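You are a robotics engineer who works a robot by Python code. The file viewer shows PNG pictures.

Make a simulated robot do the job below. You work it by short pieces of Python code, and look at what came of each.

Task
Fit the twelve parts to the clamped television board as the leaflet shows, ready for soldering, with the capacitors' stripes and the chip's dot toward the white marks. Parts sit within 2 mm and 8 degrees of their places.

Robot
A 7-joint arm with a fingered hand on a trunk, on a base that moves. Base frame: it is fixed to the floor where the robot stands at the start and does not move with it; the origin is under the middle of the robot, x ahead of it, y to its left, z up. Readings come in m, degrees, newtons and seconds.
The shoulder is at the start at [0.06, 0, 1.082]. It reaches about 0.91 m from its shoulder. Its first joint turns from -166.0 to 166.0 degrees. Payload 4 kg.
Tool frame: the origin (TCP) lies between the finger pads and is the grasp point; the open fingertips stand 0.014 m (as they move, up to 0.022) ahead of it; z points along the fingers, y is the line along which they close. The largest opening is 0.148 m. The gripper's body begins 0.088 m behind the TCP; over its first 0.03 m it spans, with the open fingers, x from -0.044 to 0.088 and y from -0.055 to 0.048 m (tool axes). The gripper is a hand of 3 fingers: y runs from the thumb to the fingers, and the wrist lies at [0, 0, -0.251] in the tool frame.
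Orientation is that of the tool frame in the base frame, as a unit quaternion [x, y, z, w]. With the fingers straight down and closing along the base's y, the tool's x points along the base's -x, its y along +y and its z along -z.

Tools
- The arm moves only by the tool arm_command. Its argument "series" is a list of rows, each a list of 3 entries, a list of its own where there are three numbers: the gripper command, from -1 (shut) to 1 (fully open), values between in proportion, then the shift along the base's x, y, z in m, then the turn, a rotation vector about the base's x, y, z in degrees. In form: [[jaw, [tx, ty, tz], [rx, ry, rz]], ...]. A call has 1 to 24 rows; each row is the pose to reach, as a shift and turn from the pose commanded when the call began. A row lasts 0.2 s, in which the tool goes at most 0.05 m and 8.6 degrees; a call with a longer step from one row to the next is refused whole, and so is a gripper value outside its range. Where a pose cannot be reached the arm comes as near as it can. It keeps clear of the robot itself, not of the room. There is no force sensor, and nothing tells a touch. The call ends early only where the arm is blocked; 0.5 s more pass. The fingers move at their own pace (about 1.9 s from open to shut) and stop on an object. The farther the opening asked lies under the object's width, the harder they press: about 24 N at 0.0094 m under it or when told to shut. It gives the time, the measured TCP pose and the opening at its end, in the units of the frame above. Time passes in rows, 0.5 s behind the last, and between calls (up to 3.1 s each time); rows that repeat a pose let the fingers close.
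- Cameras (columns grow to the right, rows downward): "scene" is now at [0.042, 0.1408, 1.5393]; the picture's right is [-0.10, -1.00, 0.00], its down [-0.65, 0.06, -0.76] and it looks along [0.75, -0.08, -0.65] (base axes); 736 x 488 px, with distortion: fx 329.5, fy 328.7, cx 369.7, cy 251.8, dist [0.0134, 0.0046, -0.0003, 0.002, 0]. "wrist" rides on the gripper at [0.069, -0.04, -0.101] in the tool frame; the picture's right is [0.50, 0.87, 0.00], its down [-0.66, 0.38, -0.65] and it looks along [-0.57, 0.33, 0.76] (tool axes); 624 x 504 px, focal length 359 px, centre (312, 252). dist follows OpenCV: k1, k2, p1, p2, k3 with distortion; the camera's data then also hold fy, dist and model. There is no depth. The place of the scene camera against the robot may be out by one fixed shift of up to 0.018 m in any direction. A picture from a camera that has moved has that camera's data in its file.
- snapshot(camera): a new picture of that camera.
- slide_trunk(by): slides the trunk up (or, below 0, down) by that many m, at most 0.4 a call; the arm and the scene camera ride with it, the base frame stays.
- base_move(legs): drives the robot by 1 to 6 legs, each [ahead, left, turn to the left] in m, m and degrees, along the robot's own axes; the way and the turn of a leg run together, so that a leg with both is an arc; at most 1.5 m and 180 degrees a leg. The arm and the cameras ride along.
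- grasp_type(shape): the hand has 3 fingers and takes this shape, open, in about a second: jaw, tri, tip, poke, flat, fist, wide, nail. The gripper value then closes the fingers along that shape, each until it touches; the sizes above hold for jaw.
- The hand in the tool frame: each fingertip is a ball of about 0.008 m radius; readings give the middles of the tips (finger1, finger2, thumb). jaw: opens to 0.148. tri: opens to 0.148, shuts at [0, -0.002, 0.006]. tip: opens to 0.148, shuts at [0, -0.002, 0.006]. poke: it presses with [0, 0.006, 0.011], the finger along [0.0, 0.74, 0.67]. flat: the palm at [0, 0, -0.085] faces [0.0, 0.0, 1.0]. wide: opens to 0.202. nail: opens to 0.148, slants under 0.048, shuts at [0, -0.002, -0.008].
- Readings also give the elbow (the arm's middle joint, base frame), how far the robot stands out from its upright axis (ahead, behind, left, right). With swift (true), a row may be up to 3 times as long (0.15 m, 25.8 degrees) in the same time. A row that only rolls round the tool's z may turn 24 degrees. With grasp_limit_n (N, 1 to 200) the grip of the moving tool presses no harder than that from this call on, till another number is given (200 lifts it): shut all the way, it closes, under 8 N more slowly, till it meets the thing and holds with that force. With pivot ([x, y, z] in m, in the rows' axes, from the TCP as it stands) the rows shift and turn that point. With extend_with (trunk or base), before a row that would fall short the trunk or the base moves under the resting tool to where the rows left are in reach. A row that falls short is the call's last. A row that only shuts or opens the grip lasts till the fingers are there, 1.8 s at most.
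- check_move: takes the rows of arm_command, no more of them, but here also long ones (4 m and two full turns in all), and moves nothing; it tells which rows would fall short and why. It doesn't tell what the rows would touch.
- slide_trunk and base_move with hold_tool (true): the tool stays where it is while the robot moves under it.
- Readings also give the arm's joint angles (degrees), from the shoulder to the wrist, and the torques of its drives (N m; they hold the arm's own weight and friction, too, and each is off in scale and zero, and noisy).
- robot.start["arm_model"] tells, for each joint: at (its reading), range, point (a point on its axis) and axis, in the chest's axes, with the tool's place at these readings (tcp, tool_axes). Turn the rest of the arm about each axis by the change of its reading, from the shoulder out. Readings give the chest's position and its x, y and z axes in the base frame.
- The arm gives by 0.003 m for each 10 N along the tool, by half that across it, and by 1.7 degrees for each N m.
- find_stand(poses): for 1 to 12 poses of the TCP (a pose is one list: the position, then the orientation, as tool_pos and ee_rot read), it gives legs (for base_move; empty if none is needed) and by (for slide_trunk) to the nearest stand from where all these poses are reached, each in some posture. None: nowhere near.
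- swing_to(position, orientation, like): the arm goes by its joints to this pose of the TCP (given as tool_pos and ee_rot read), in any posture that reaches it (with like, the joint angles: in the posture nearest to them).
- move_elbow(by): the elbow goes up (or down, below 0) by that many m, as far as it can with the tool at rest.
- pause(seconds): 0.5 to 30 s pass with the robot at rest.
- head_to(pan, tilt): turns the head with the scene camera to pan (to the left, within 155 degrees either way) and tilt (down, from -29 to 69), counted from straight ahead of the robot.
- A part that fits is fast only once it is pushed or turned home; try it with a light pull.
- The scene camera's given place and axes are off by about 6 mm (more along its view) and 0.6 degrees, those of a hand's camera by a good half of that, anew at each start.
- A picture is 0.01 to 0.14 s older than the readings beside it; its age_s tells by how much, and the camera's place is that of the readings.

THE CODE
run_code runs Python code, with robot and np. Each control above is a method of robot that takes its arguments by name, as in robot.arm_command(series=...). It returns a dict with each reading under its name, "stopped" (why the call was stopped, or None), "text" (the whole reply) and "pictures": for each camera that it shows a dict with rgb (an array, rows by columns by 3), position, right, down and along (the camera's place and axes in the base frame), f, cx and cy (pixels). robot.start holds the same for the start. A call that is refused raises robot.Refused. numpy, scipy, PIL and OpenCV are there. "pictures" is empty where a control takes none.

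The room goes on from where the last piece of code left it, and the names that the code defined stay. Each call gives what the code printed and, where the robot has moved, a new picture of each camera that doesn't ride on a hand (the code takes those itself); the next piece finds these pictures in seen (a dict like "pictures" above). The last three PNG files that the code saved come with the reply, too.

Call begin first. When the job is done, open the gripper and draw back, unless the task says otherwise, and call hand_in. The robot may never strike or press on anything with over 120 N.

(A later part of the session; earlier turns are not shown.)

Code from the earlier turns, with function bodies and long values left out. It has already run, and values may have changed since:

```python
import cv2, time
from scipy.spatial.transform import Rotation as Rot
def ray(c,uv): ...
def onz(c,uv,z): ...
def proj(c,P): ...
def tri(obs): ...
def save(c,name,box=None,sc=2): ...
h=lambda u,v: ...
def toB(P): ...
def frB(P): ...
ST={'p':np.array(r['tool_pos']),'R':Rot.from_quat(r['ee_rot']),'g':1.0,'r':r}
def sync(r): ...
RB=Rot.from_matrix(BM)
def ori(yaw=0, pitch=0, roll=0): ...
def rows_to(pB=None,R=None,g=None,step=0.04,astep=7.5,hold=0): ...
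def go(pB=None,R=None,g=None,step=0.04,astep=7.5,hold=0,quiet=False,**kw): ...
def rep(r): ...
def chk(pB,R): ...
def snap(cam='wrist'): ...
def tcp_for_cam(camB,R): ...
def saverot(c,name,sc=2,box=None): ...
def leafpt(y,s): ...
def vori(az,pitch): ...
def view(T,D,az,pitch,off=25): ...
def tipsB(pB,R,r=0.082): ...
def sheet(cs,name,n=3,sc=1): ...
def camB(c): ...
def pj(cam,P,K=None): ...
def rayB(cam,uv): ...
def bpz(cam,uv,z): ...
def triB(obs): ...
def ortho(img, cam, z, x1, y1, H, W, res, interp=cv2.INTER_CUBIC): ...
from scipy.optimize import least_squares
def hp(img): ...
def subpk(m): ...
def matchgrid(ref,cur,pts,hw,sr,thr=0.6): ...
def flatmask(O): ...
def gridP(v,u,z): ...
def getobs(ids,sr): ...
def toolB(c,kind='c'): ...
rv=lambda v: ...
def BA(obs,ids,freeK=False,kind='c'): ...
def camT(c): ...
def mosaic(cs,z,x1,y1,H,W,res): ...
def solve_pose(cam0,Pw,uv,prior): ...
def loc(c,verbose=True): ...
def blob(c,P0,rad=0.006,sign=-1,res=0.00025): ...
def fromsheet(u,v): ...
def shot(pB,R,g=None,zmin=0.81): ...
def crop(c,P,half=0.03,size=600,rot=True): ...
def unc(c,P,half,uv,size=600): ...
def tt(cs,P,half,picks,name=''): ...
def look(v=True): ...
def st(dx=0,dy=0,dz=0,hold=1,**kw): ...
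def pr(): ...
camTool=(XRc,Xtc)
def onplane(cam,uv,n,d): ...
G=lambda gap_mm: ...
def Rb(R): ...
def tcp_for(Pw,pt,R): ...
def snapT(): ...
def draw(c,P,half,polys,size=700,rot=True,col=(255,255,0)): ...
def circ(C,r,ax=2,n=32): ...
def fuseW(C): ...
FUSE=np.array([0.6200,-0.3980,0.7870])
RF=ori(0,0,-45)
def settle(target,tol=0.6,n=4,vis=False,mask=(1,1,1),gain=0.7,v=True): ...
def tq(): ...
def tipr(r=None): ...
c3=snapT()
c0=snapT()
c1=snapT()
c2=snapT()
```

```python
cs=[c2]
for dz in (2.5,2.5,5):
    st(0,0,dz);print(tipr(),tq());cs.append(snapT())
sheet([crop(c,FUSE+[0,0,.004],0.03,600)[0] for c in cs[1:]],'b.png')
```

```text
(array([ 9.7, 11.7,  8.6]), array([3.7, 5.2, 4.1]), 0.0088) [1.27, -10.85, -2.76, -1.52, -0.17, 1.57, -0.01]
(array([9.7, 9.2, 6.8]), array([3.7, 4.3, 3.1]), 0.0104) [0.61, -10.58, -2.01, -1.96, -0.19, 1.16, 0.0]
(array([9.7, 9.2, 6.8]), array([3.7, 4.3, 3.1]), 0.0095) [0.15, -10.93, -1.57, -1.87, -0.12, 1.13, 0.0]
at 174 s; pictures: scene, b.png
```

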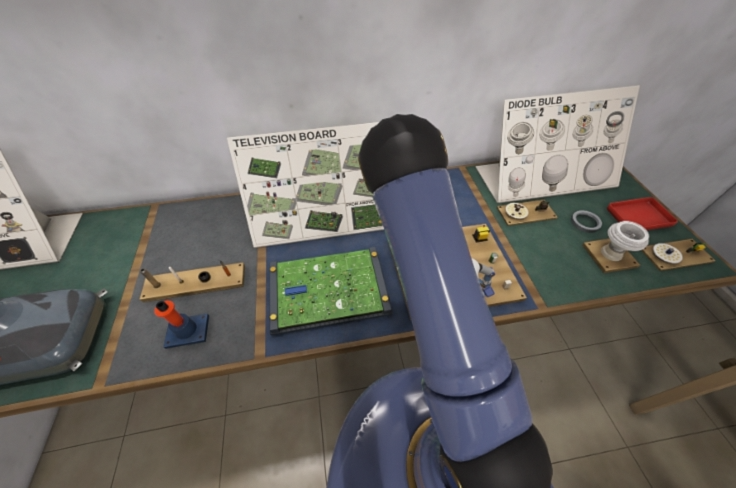

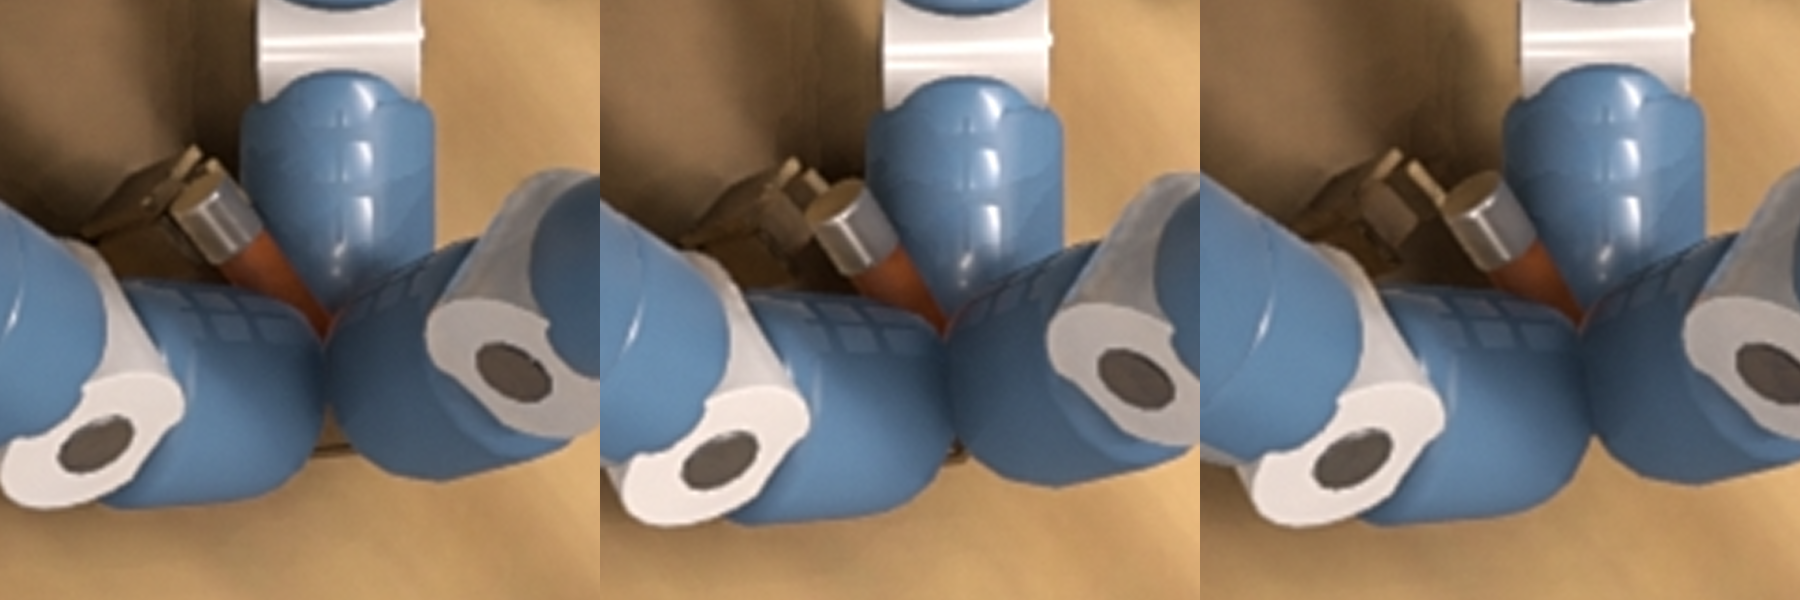

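```python
st(0,0,10);go(toB(ST['p'])+[0,0,0.04],hold=2,step=0.015);print(tipr())
c=snapT();cH=c
def zoom(c,box,sc):
    x0,y0,x1,y1=box;M=np.array([[sc,0,-sc*x0],[0,sc,-sc*y0]],float)
    return cv2.warpAffine(c['rgb'],M,(int((x1-x0)*sc),int((y1-y0)*sc)),flags=cv2.INTER_CUBIC)
save(zoom(c,(270,170,400,300),8),'b.png',sc=1)
```

```text
t 176.3 pB [ 0.619  -0.401   0.8542] err mm [ 0.9 -1.4 -0. ] deg [-0.02 -0.07 -0.28] gap 0.0102 q [-11.9, 38.8, -20.5, 125.7, -69.1, 34.7, -29.5]
(array([9.7, 9.2, 6.8]), array([3.7, 4.3, 3.1]), 0.0102)
at 176 s; pictures: scene, b.png
```

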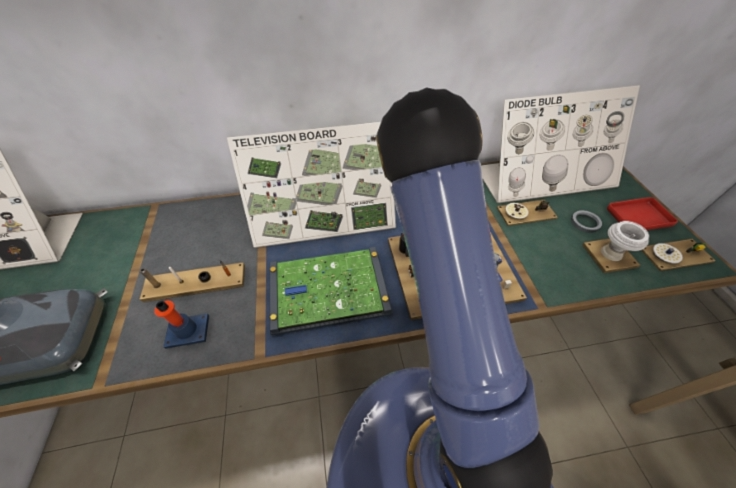

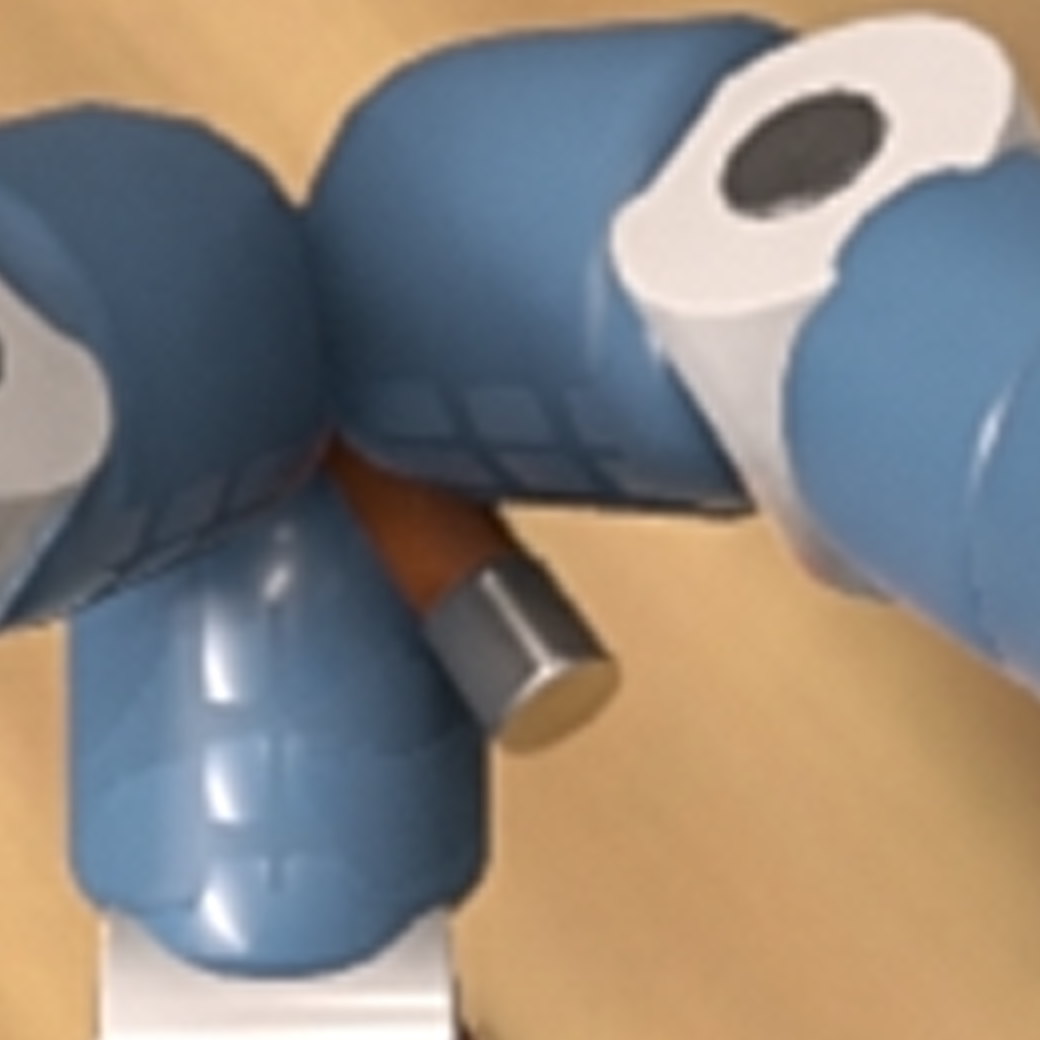

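```python
def unz(p,box,sc): return np.array(p,float)/sc+np.array(box[:2])
bx=(270,170,400,300)
rim=unz([(494,735),(512,693),(545,668),(580,658),(612,660),(619,682),(600,715),(565,741),(525,753),(503,748)],bx,8)
sil_cap=unz([(424,630),(460,686),(490,733),(535,560),(575,612),(612,660)],bx,8)
sil_body=unz([(332,468),(375,548),(415,612),(497,510),(520,545)],bx,8)
ring=unz([(424,620),(450,590),(485,562),(520,553)],bx,8)
def dirv(a,b): return np.array([np.sin(b),np.cos(b)*np.cos(a),np.cos(b)*np.sin(a)])
def circ3(C,d,r,n=200):
    u=np.cross(d,[1,0,0.01]);u/=np.linalg.norm(u);v=np.cross(d,u);t=np.linspace(0,2*np.pi,n);return C+r*(np.cos(t)[:,None]*u+np.sin(t)[:,None]*v)
def dcurve(uv,pl):
    a=pl[:-1][None];b=pl[1:][None];p_=uv[:,None];t=np.clip(((p_-a)*(b-a)).sum(-1)/(((b-a)**2).sum(-1)+1e-12),0,1)
    return np.linalg.norm(p_-a-t[...,None]*(b-a),axis=-1).min(1)
def dsil(cam,uv,C,d,r):
    rr=rayB(cam,uv);n=np.cross(rr,d);n/=np.linalg.norm(n,axis=1,keepdims=True);return (np.abs(n@(C-cam[1]))-r)*359/np.linalg.norm(C-cam[1])
def ffit(x,w=1):
    E=x[:3]/1000;d=dirv(x[3],x[4])   # d: from visible end toward the hidden end
    return np.r_[dcurve(rim,pj(camTool,circ3(E,d,.00315))),dsil(camTool,sil_cap,E,d,.00315),dsil(camTool,sil_body,E,d,x[5]/1000),dcurve(ring,pj(camTool,circ3(E+d*x[6]/1000,d,.00315))),w*(E+d*.016)[0]*1000/1.0*0.3,(x[6]-6.5)*0.5,(x[5]-3)*2]
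for w in (1,0):
    s=least_squares(ffit,[0,16,-5,np.radians(125),0,3,6.5],args=(w,));x=s.x
    E=x[:3]/1000;d=dirv(x[3],x[4]);print(x,np.abs(s.fun).max(),'mid',(E+d*.016)*1000,'dir world',Rb(RF)@d,np.degrees(np.arcsin(Rb(RF)@d)))
    print('sd',np.sqrt(np.diag(np.linalg.inv(s.jac.T@s.jac)))*0.3)
```

```text
[-0.849  13.6684 -7.1073  2.0621 -0.0679  2.8117  6.4343] 0.7036898284851403 mid [-1.935  6.138  6.968] dir world [ 0.0679 -0.9548 -0.2893] [  3.892  -72.7161 -16.8131]
sd [0.5746 0.422  0.7888 0.0154 0.0117 0.0532 0.1236]
[-1.9881 14.5066 -5.5393  2.0478 -0.0792  2.8563  6.618 ] 0.7115301803409181 mid [-3.2534  7.1844  8.6305] dir world [ 0.0791 -0.9498 -0.3026] [  4.5356 -71.7727 -17.6154]
sd [0.7453 0.5479 1.0241 0.0169 0.0128 0.0569 0.1515]
at 176 s; pictures: none, as the robot has not moved
```

```python
s=least_squares(ffit,[0,16,-5,np.radians(125),0,3,6.5],args=(3,));x=s.x
FE=x[:3]/1000;Fd=dirv(x[3],x[4]);print(x,(FE+Fd*.016)*1000,np.degrees(np.arcsin(Rb(RF)@Fd)))
def rotB(ax,deg,R): return RB*Rot.from_euler(ax,deg,degrees=True)*RB.inv()*R
RF2=rotB('z',-3,ori(0,0,-50));print(np.degrees(np.arcsin(Rb(RF2)@Fd)))
CLIP=np.array([0.63545,0.06065,0.7982])
go([0.62,-0.40,0.90],step=0.02)
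go([0.635,0.06,0.90],RF2,step=0.025)
pf=tcp_for(CLIP+[0,0.0005,0.020],FE+Fd*.016,RF2)
go(pf+[0,0,0.02],step=0.02);go(pf,step=0.01,hold=2);settle(pf,vis=True)
c=look();print(tipr())
def fuseH(c):
    R_,t_=c['tool'];return [circ3(FE+Fd*k,Fd,.00315,40)@R_.T+t_ for k in (0,.0065,.0255,.032)]
save(draw(c,CLIP+[0,0,.01],0.035,fuseH(c)+fuseW(CLIP),1000),'b.png',sc=1)
```

```text
[ 0.4128 12.7378 -8.8449  2.0779 -0.0551  2.7627  6.239 ] [-0.4689  4.9793  5.1203] [  3.1591 -73.7527 -15.9205]
[  0.2135 -79.0694 -10.9285]
t 177.3 pB [ 0.6204 -0.3991  0.9   ] err mm [0.4 0.9 0. ] deg [ 0.12  0.05 -0.21] gap 0.0102 q [-10.9, 30.7, -19.4, 126.3, -64.3, 39.4, -38.5]
t 181.6 pB [0.6355 0.0612 0.8989] err mm [ 0.5  1.2 -1.1] deg [-0.05  0.34 -0.15] gap 0.0103 q [-46.2, 58.5, 3.7, 68.8, -30.8, 96.1, -28.5]
t 182.6 pB [0.636  0.0641 0.8459] err mm [1.  2.3 0.6] deg [-0.06  0.28 -0.  ] gap 0.0103 q [-46.5, 65.1, 3.5, 65.7, -30.9, 93.0, -26.7]
t 183.6 pB [0.6388 0.0635 0.824 ] err mm [ 3.8  1.6 -1.3] deg [ 0.07  0.2  -0.12] gap 0.0103 q [-46.4, 67.5, 3.4, 64.9, -31.0, 91.5, -26.1]
settle 2 [ 0.35 -0.33  0.02] cmd-target [-1.94 -0.32  0.42]
loc n 680 med 0.09 tool [635.37  61.56 825.32] vs read [ 0.65  0.93 -0.18] vs cmd [ 2.29 -0.01 -0.4 ] [-0.01  0.41 -0.1 ]
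(array([9.6, 9.2, 6.8]), array([3.6, 4.3, 3.1]), 0.0103)
at 185 s; pictures: scene, b.png
```

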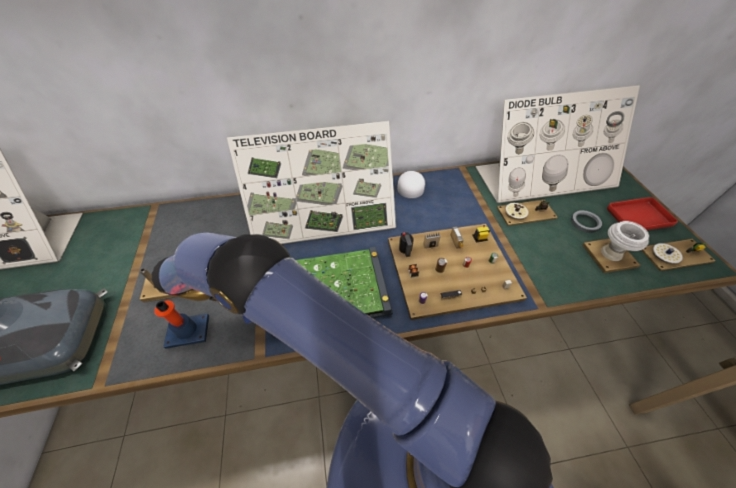

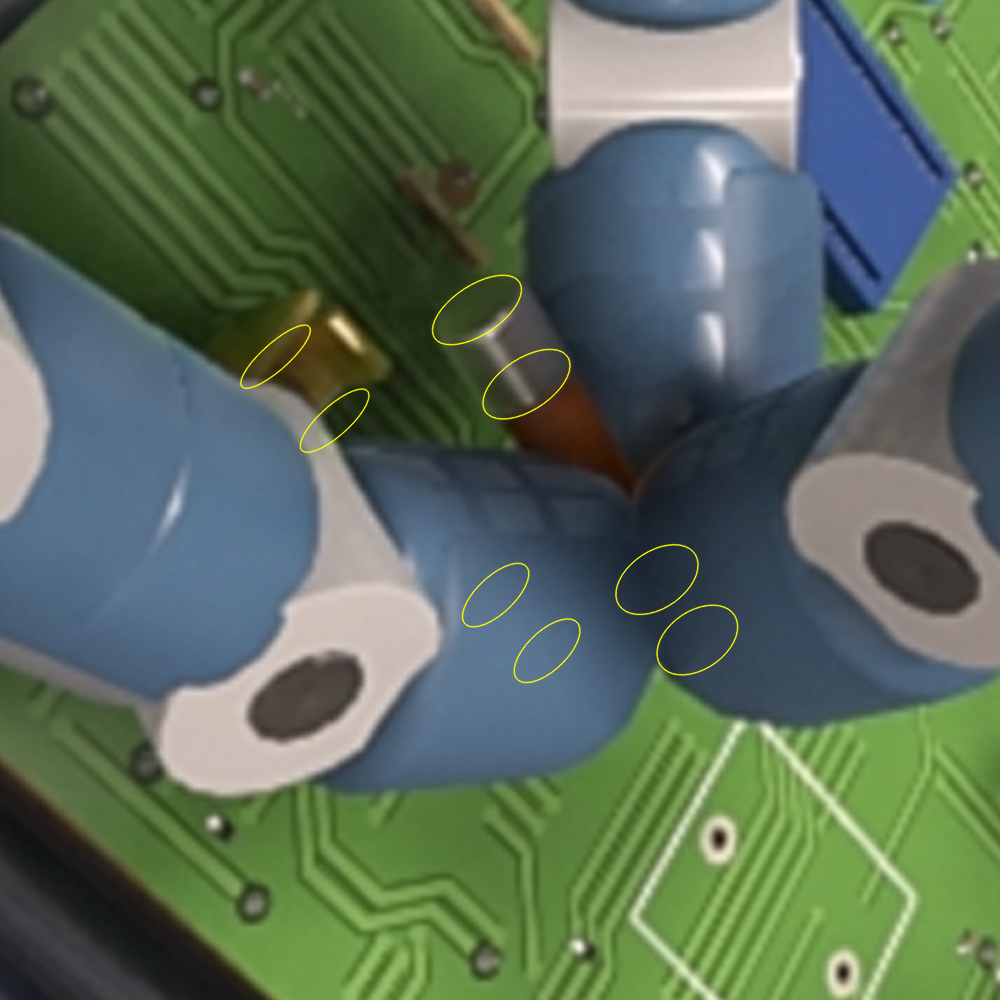

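```python
FM=FE+Fd*.016
def partpos(c,pt): return c['tool'][0]@pt+c['tool'][1]
def servo(pt,target,tol=(0.35,0.35,0.7),n=8,gain=0.6,v=True):
    tol=np.array(tol)
    for k in range(n):
        c=look(False);e=(np.array(target)-partpos(c,pt))*1000
        if (np.abs(e)<tol).all() or k==n-1: break
        st(*np.clip(e*gain,-3,3))
    if v: print('servo',k,'err',(-e).round(2),'ok',c['ok'],'tq',tq(),'gap',ST['r']['finger_gap'])
    return c
st(0,0,-5);st(0,0,-4)
c=servo(FM,CLIP+[0,0.001,0.011]);a=[c]
st(0,0,-2.2);c=servo(FM,CLIP+[0,0.001,0.0088]);a.append(c)
st(0,0,-2.2);c=servo(FM,CLIP+[0,0.0008,0.0066],n=4);a.append(c)
sheet([draw(c,CLIP+[0,0.005,.005],0.025,fuseH(c)+fuseW(CLIP),650) for c in a],'b.png')
```

```text
servo 1 err [ 0.15  0.22 -0.52] ok True tq [0.36, -14.95, 0.61, -4.75, -0.47, 1.05, 0.05] gap 0.0103
servo 3 err [ 0.08 -0.11  0.08] ok True tq [0.7, -14.72, 0.57, -4.97, -0.44, 1.12, -0.01] gap 0.0103
servo 3 err [0.67 0.49 0.87] ok True tq [0.42, -14.68, 0.62, -4.95, -0.43, 1.14, 0.0] gap 0.0103
at 191 s; pictures: scene, b.png
```

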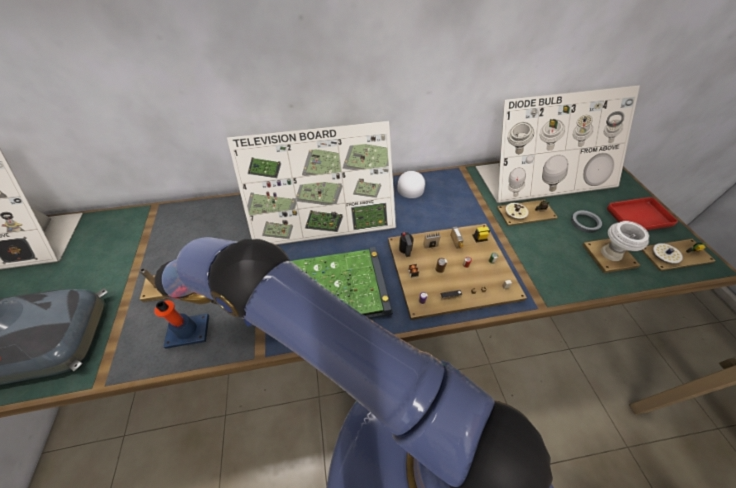

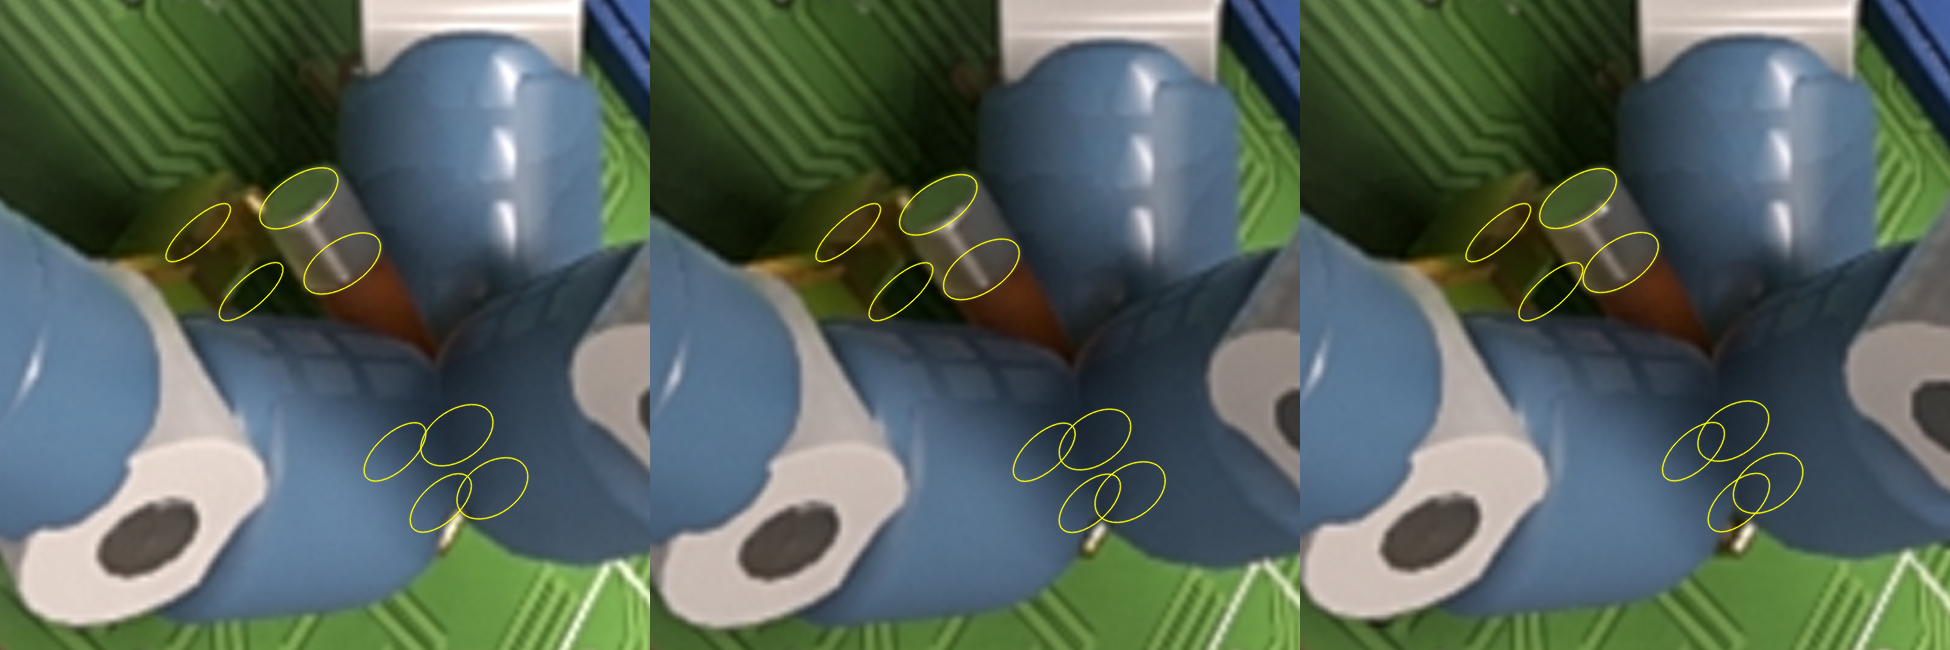

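```python
a=[]
for zz in (5,3.5,2):
    c=servo(FM,CLIP+[0,0.0,zz/1000],tol=(.4,.4,.6),n=4);a.append(c);print(tipr())
sheet([draw(c,CLIP+[0,0.005,.003],0.022,fuseH(c)+fuseW(CLIP),650) for c in a]+[draw(c,CLIP+[0,0.005,.003],0.022,[],650) for c in a],'b.png')
```

```text
servo 2 err [-0.22  0.04 -0.09] ok True tq [0.45, -14.48, 0.68, -4.6, -0.21, 1.18, 0.01] gap 0.0099
(array([9.6, 9.9, 6.8]), array([3.6, 3.7, 3.1]), 0.0099)
servo 1 err [0.03 0.24 0.58] ok True tq [0.41, -14.41, 0.96, -4.21, -0.03, 0.84, 0.0] gap 0.0095
(array([9.6, 9.9, 6.8]), array([3.6, 3.7, 3.1]), 0.0095)
servo 3 err [-0.23  0.16  0.48] ok True tq [-0.01, -13.27, 1.72, -3.87, 0.6, 0.4, 0.0] gap 0.01
(array([9.6, 9.9, 6.8]), array([3.6, 3.7, 3.1]), 0.01)
at 194 s; pictures: scene, b.png
```

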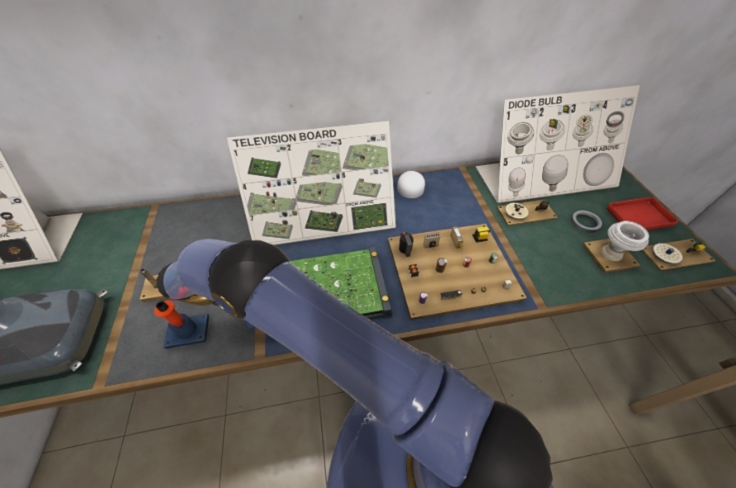

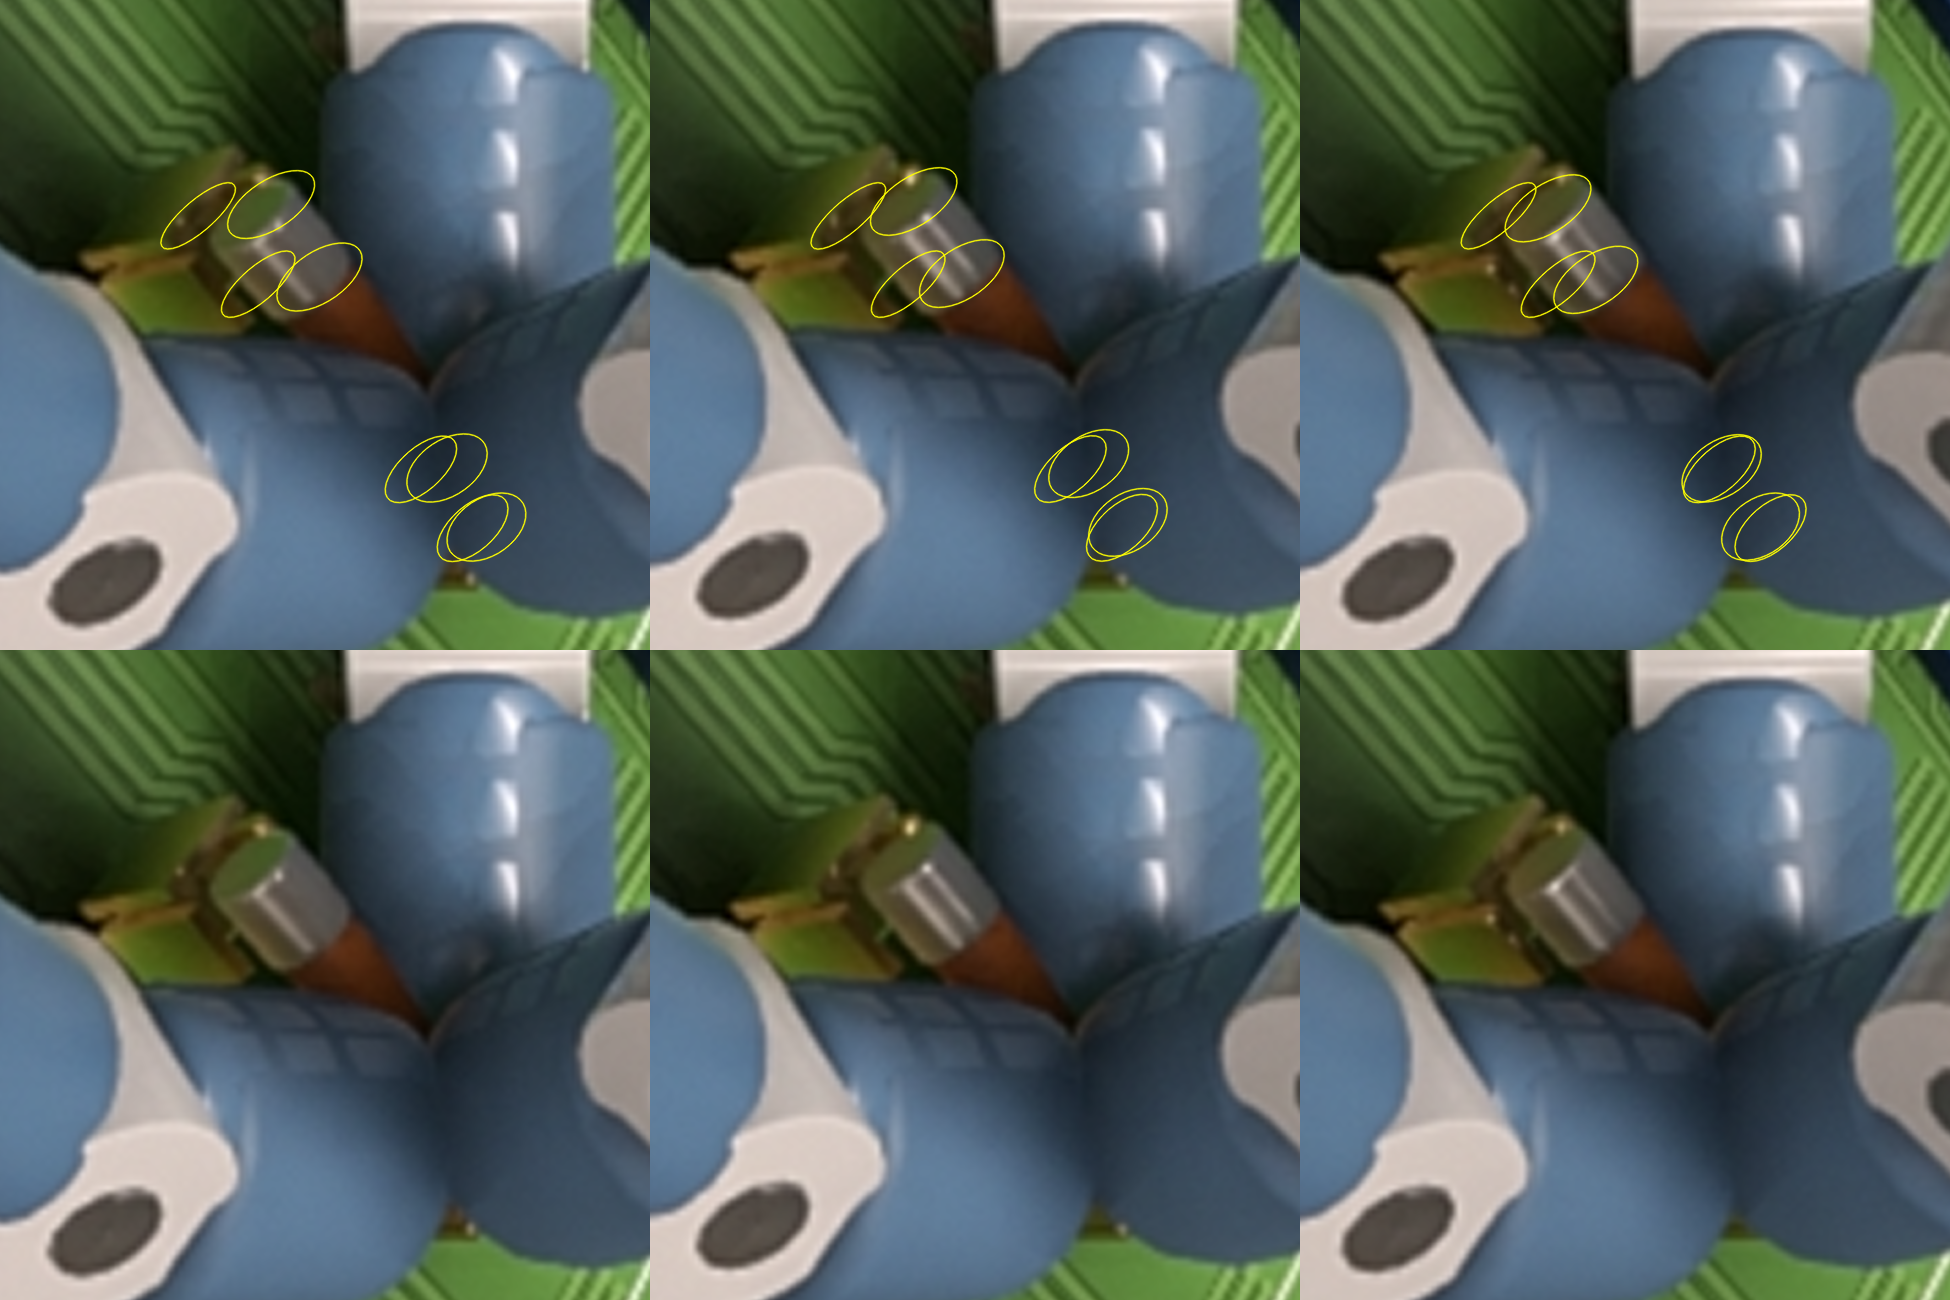

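```python
for c,uv in zip(a,[(248,220),(250,217),(247,218)]):
    cam,p_=unc(c,CLIP+[0,0.005,.003],0.022,uv,650)
    print([(onplane(cam,p_,[1,0,0],X)*1000).round(1) for X in (0.634,0.63545,0.637)], (c['tool'][1]*1000).round(1))
def clipW():
    o=[]
    for s_ in (1,-1):
        for t_ in (1,-1):
            o.append([CLIP+[t_*x,s_*y,0.0025] for x,y in [(.0033,.0097),(.0045,.0097),(.0045,.0155),(.0033,.0155),(.0033,.0097)]])
        o.append([CLIP+[x,s_*y,0.002] for x,y in [(-.0045,.0165),(.0045,.0165),(.0045,.0177),(-.0045,.0177),(-.0045,.0165)]])
    return o
c=a[-1]
c2=dict(c);c2['rgb']=(255*(c['rgb']/255.)**0.6).astype(np.uint8)
sheet([draw(c2,CLIP+[0,0.005,.003],0.022,clipW(),900),draw(c2,CLIP+[0,0.005,.003],0.022,fuseW(CLIP+[0,0,.005]),900)],'b.png',n=2)
```

```text
[array([634. ,  76.4, 804.8]), array([635.4,  75.4, 802.5]), array([637. ,  74.3, 800.1])] [634.9  61.4 810.2]
[array([634. ,  76.6, 805.2]), array([635.4,  75.6, 802.9]), array([637. ,  74.5, 800.5])] [635.1  61.6 809.4]
[array([634. ,  76.5, 804.7]), array([635.4,  75.6, 802.5]), array([637. ,  74.5, 800.1])] [634.8  61.6 807.8]
at 194 s; pictures: b.png
```

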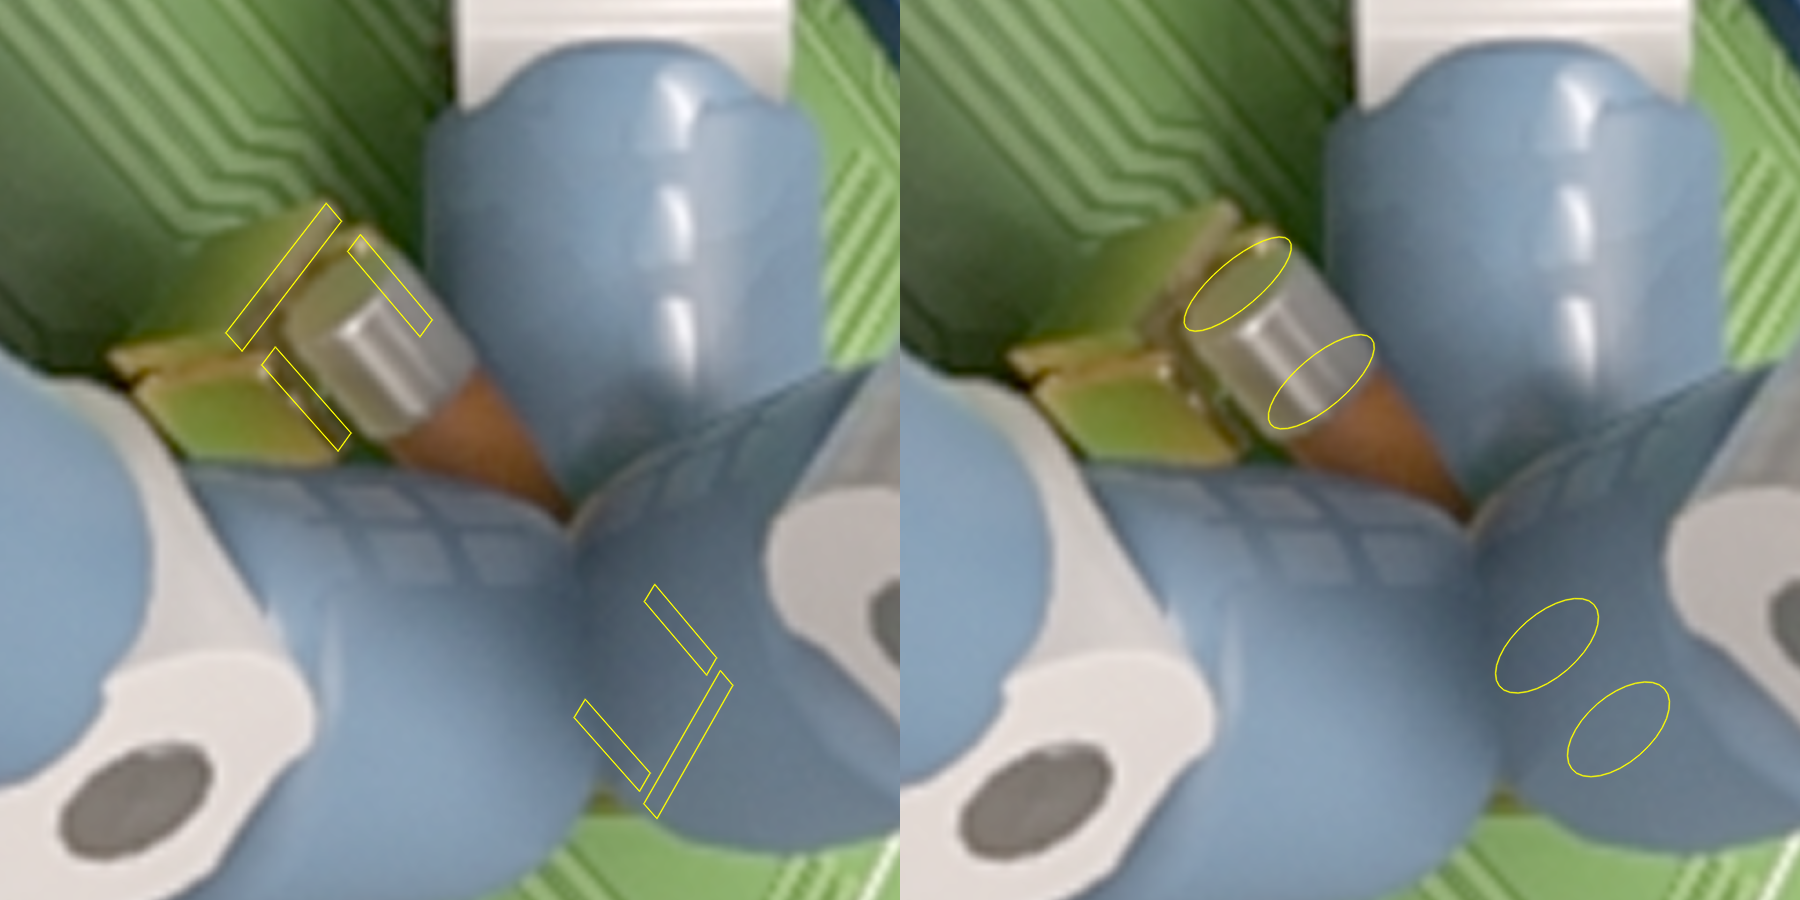

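```python
a=[]
st(0,0,2.5);st(0,1.5,0);c=look();a.append(c);print(tq())
for k in range(2):
    st(0,0,-2);c=look();a.append(c);print(tq(),tipr())
def br(c,g=0.65):
    c2=dict(c);c2['rgb']=(255*(c['rgb']/255.)**g).astype(np.uint8);return c2
sheet([draw(br(c),CLIP+[0,0.005,.003],0.022,fuseW(CLIP+[0,0,.004]),650) for c in a],'b.png')
```

```text
loc n 631 med 0.09 tool [634.28  62.19 810.11] vs read [0.7  0.05 0.01] vs cmd [ 0.99 -0.52 -0.1 ] [-0.02  0.4  -0.11]
[-0.2, -15.24, 1.42, -4.56, 0.11, 1.13, -0.02]
loc n 601 med 0.1 tool [634.65  62.51 808.62] vs read [-0.09  0.98 -0.18] vs cmd [ 1.36 -0.2   0.42] [-0.03  0.39 -0.1 ]
[0.02, -13.98, 1.41, -4.44, 0.27, 0.58, 0.0] (array([8.6, 9.5, 7.9]), array([4.2, 3.8, 4.1]), 0.0089)
loc n 612 med 0.09 tool [634.81  62.73 807.52] vs read [ 0.19  0.57 -0.08] vs cmd [1.52 0.02 1.32] [-0.06  0.39 -0.1 ]
[0.07, -13.36, 1.43, -4.21, 0.36, 0.14, 0.0] (array([10.3,  9.5,  7.9]), array([4.4, 3.8, 4.1]), 0.009)
at 197 s; pictures: scene, b.png
```

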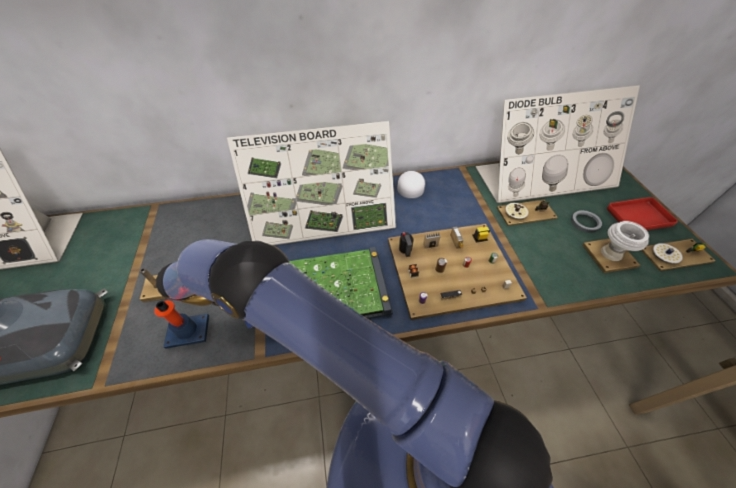

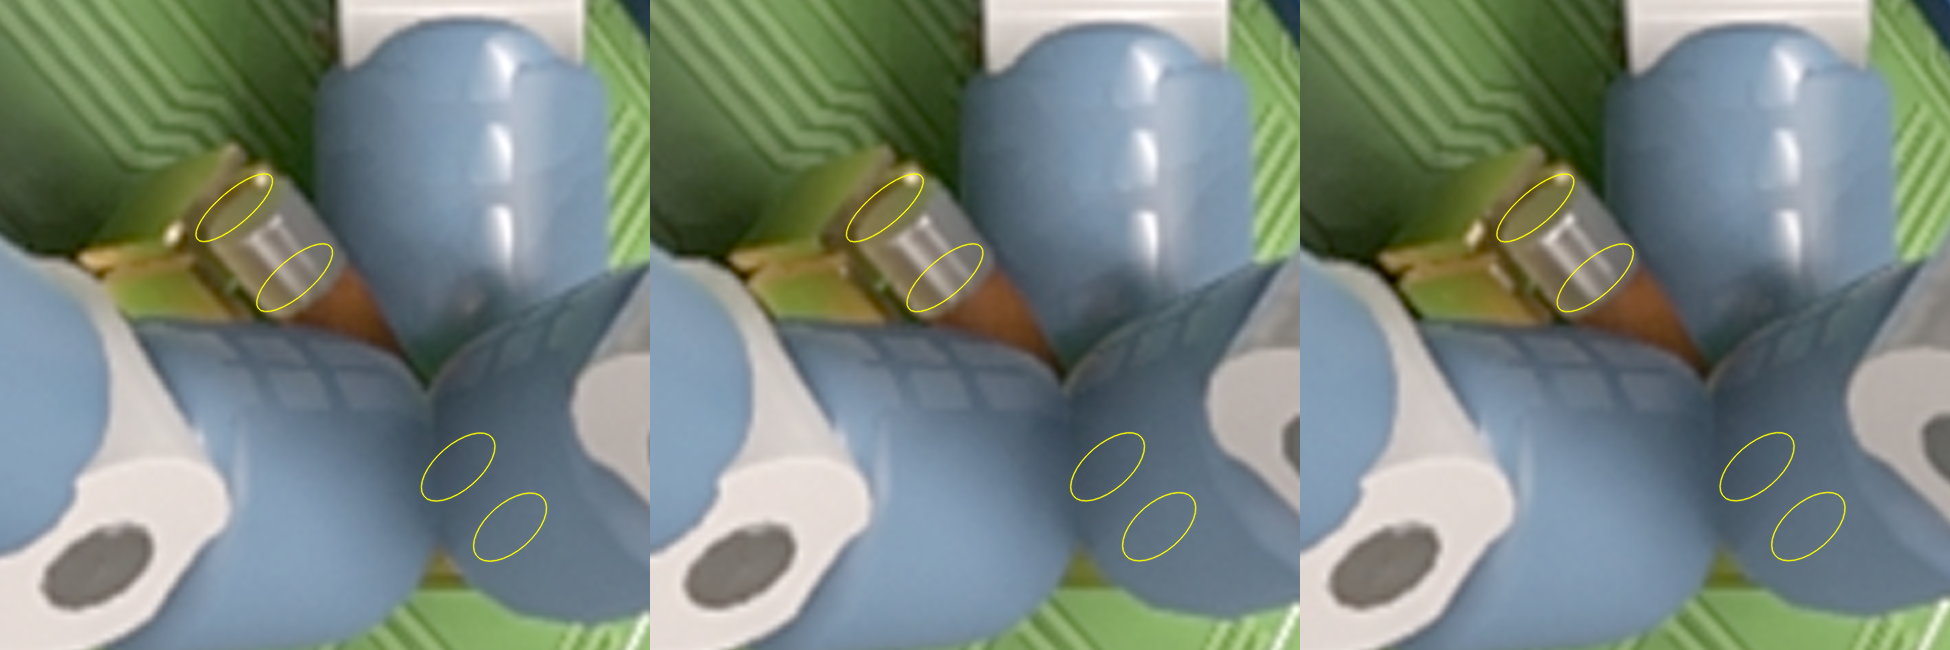

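```python
c=a[-1];bx=(290,200,380,290)
save(np.hstack([zoom(br(a[0]),bx,10),zoom(br(c),bx,10)]),'b.png',sc=1)
```

```text
at 197 s; pictures: b.png
```

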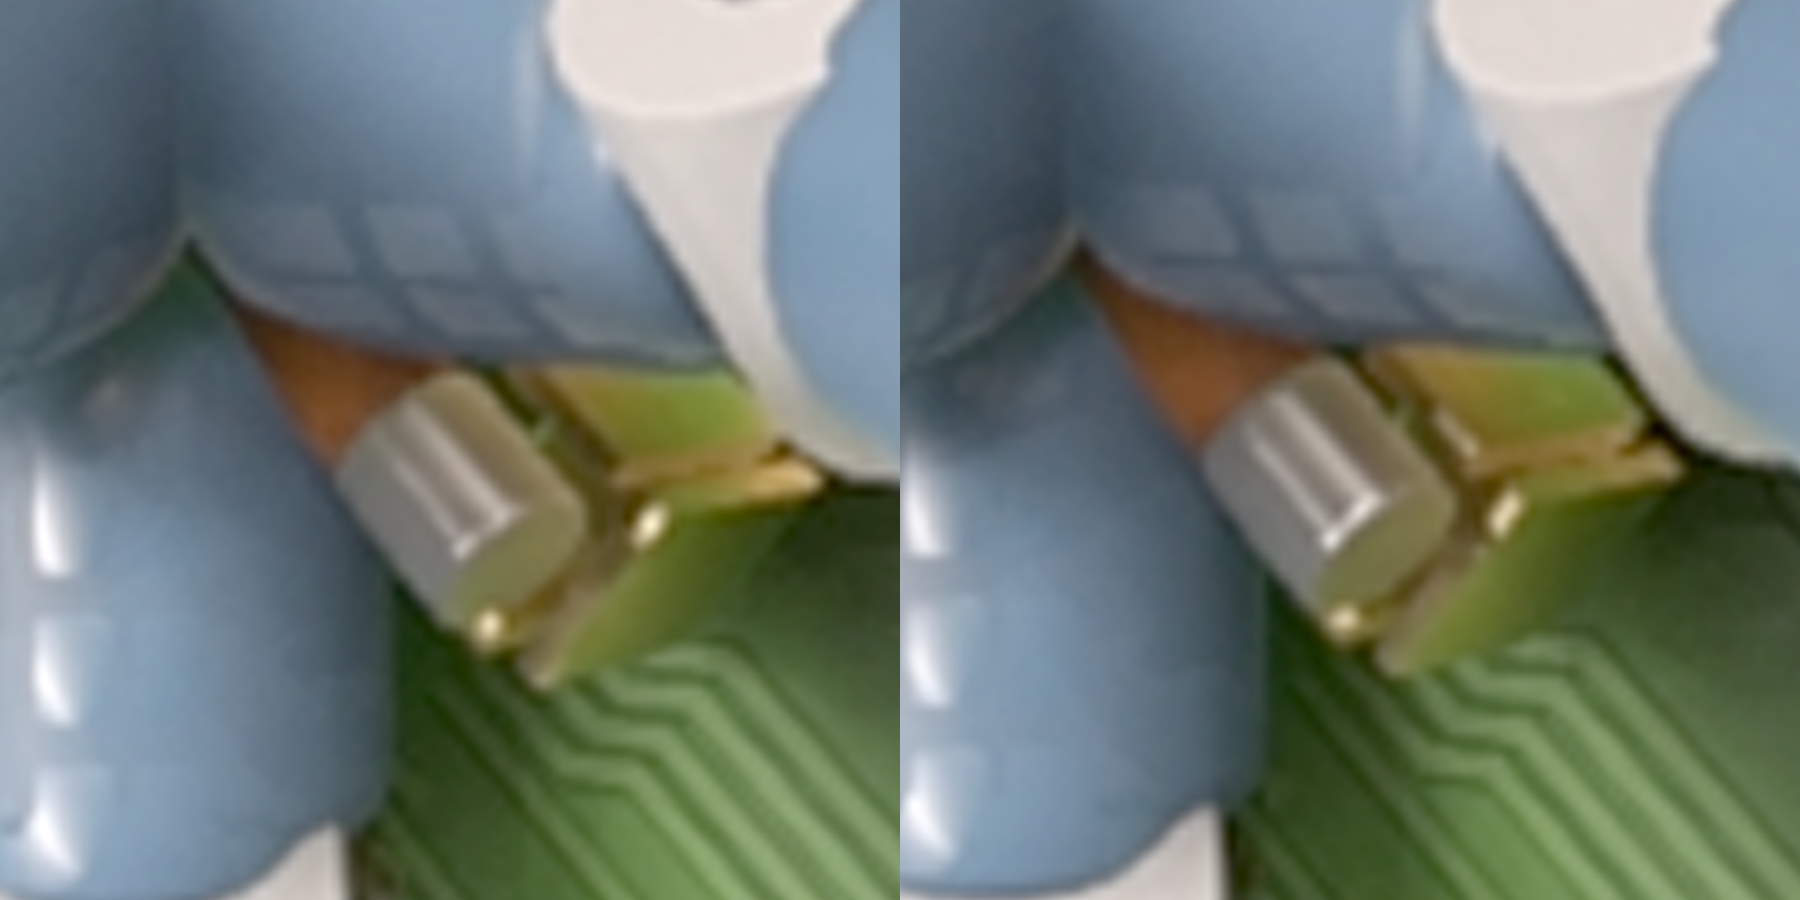

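```python
def fitfuse(cam,rim,sil_cap,sil_body,ring,x0):
    def f(x):
        E=x[:3]/1000;d=dirv(x[3],x[4])
        return np.r_[dcurve(rim,pj(cam,circ3(E,d,.00315))),dsil(cam,sil_cap,E,d,.00315),dsil(cam,sil_body,E,d,.00285),dcurve(ring,pj(cam,circ3(E+d*.0064,d,.00315))),(x[0]-635.45)*0.2]
    s=least_squares(f,x0);x=s.x;E=x[:3]/1000;d=dirv(x[3],x[4]);print(E*1000,(E+d*.032)*1000,np.abs(s.fun).max(),np.sqrt(np.diag(np.linalg.inv(s.jac.T@s.jac)))*0.3)
U=lambda p_:unz(np.array(p_)-[900,0],bx,10)
fitfuse(c['cam'],U([(1320,600),(1335,560),(1365,528),(1405,500),(1440,492),(1455,515),(1430,565),(1390,600)]),U([(1203,478),(1260,550),(1318,620),(1345,372),(1400,435),(1450,495)]),U([(1085,285),(1140,370),(1195,455)]),U([(1205,452),(1235,415),(1275,380),(1315,360)]),[635.4,76.3,802,np.radians(190),0])
```

```text
[634.0746  77.3701 804.6403] [633.4506  45.4196 802.9737] 1.1656005299113494 [0.4387 0.3227 0.674  0.0139 0.0107]
at 197 s; pictures: none, as the robot has not moved
```

```python
st(0,0,2.5)
go(g=G(18),hold=3,quiet=True)
st(0,0,5);st(0,0,10)
go(toB(ST['p'])+[0,0,0.06],step=0.02)
go([0.64,0.06,0.91],vori(0,10),g=G(60),hold=3)
a=[]
for T,D,az,pi in [([0.645,0.062,0.797],.175,0,22),([0.64,0.062,0.797],.18,-90,-12)]:
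    pB,R=view(T,D,az,pi);go(pB,R,hold=2);a.append(look())
sheet([draw(br(c,.8),CLIP,0.025,fuseW(CLIP),800) for c in a],'b.png',n=2)
```

```text
t 201.4 pB [0.6335 0.0644 0.8834] err mm [ 0.2  1.7 -0.3] deg [0.2  0.26 0.1 ] gap 0.0187 q [-46.6, 60.3, 3.6, 68.0, -30.6, 95.2, -27.8]
t 203.7 pB [0.6412 0.06   0.9103] err mm [ 1.2 -0.   0.3] deg [-0.09 -0.16 -0.02] gap 0.0605 q [-30.0, 24.9, 6.9, 113.0, -15.9, 35.1, -11.2]
t 204.8 pB [0.6272 0.0614 0.8526] err mm [-1.6 -0.7  0. ] deg [ 0.02  0.43 -0.16] gap 0.0605 q [-54.2, 29.7, -14.5, 124.6, -36.0, 12.7, 17.2]
loc n 430 med 0.12 tool [628.55  62.05 852.77] vs read [1.33 0.65 0.17] vs cmd [-0.25 -0.1   0.18] [-0.02  0.34 -0.22]
t 207.8 pB [0.6406 0.0454 0.8558] err mm [ 0.5 -0.1 -1.2] deg [ 0.03  0.17 -0.19] gap 0.0605 q [-22.5, 32.2, 2.9, 113.4, 18.6, 30.7, 39.6]
loc n 938 med 0.1 tool [641.36  46.08 856.22] vs read [0.74 0.71 0.42] vs cmd [ 1.22  0.6  -0.79] [ 0.03  0.11 -0.14]
at 208 s; pictures: scene, b.png
```

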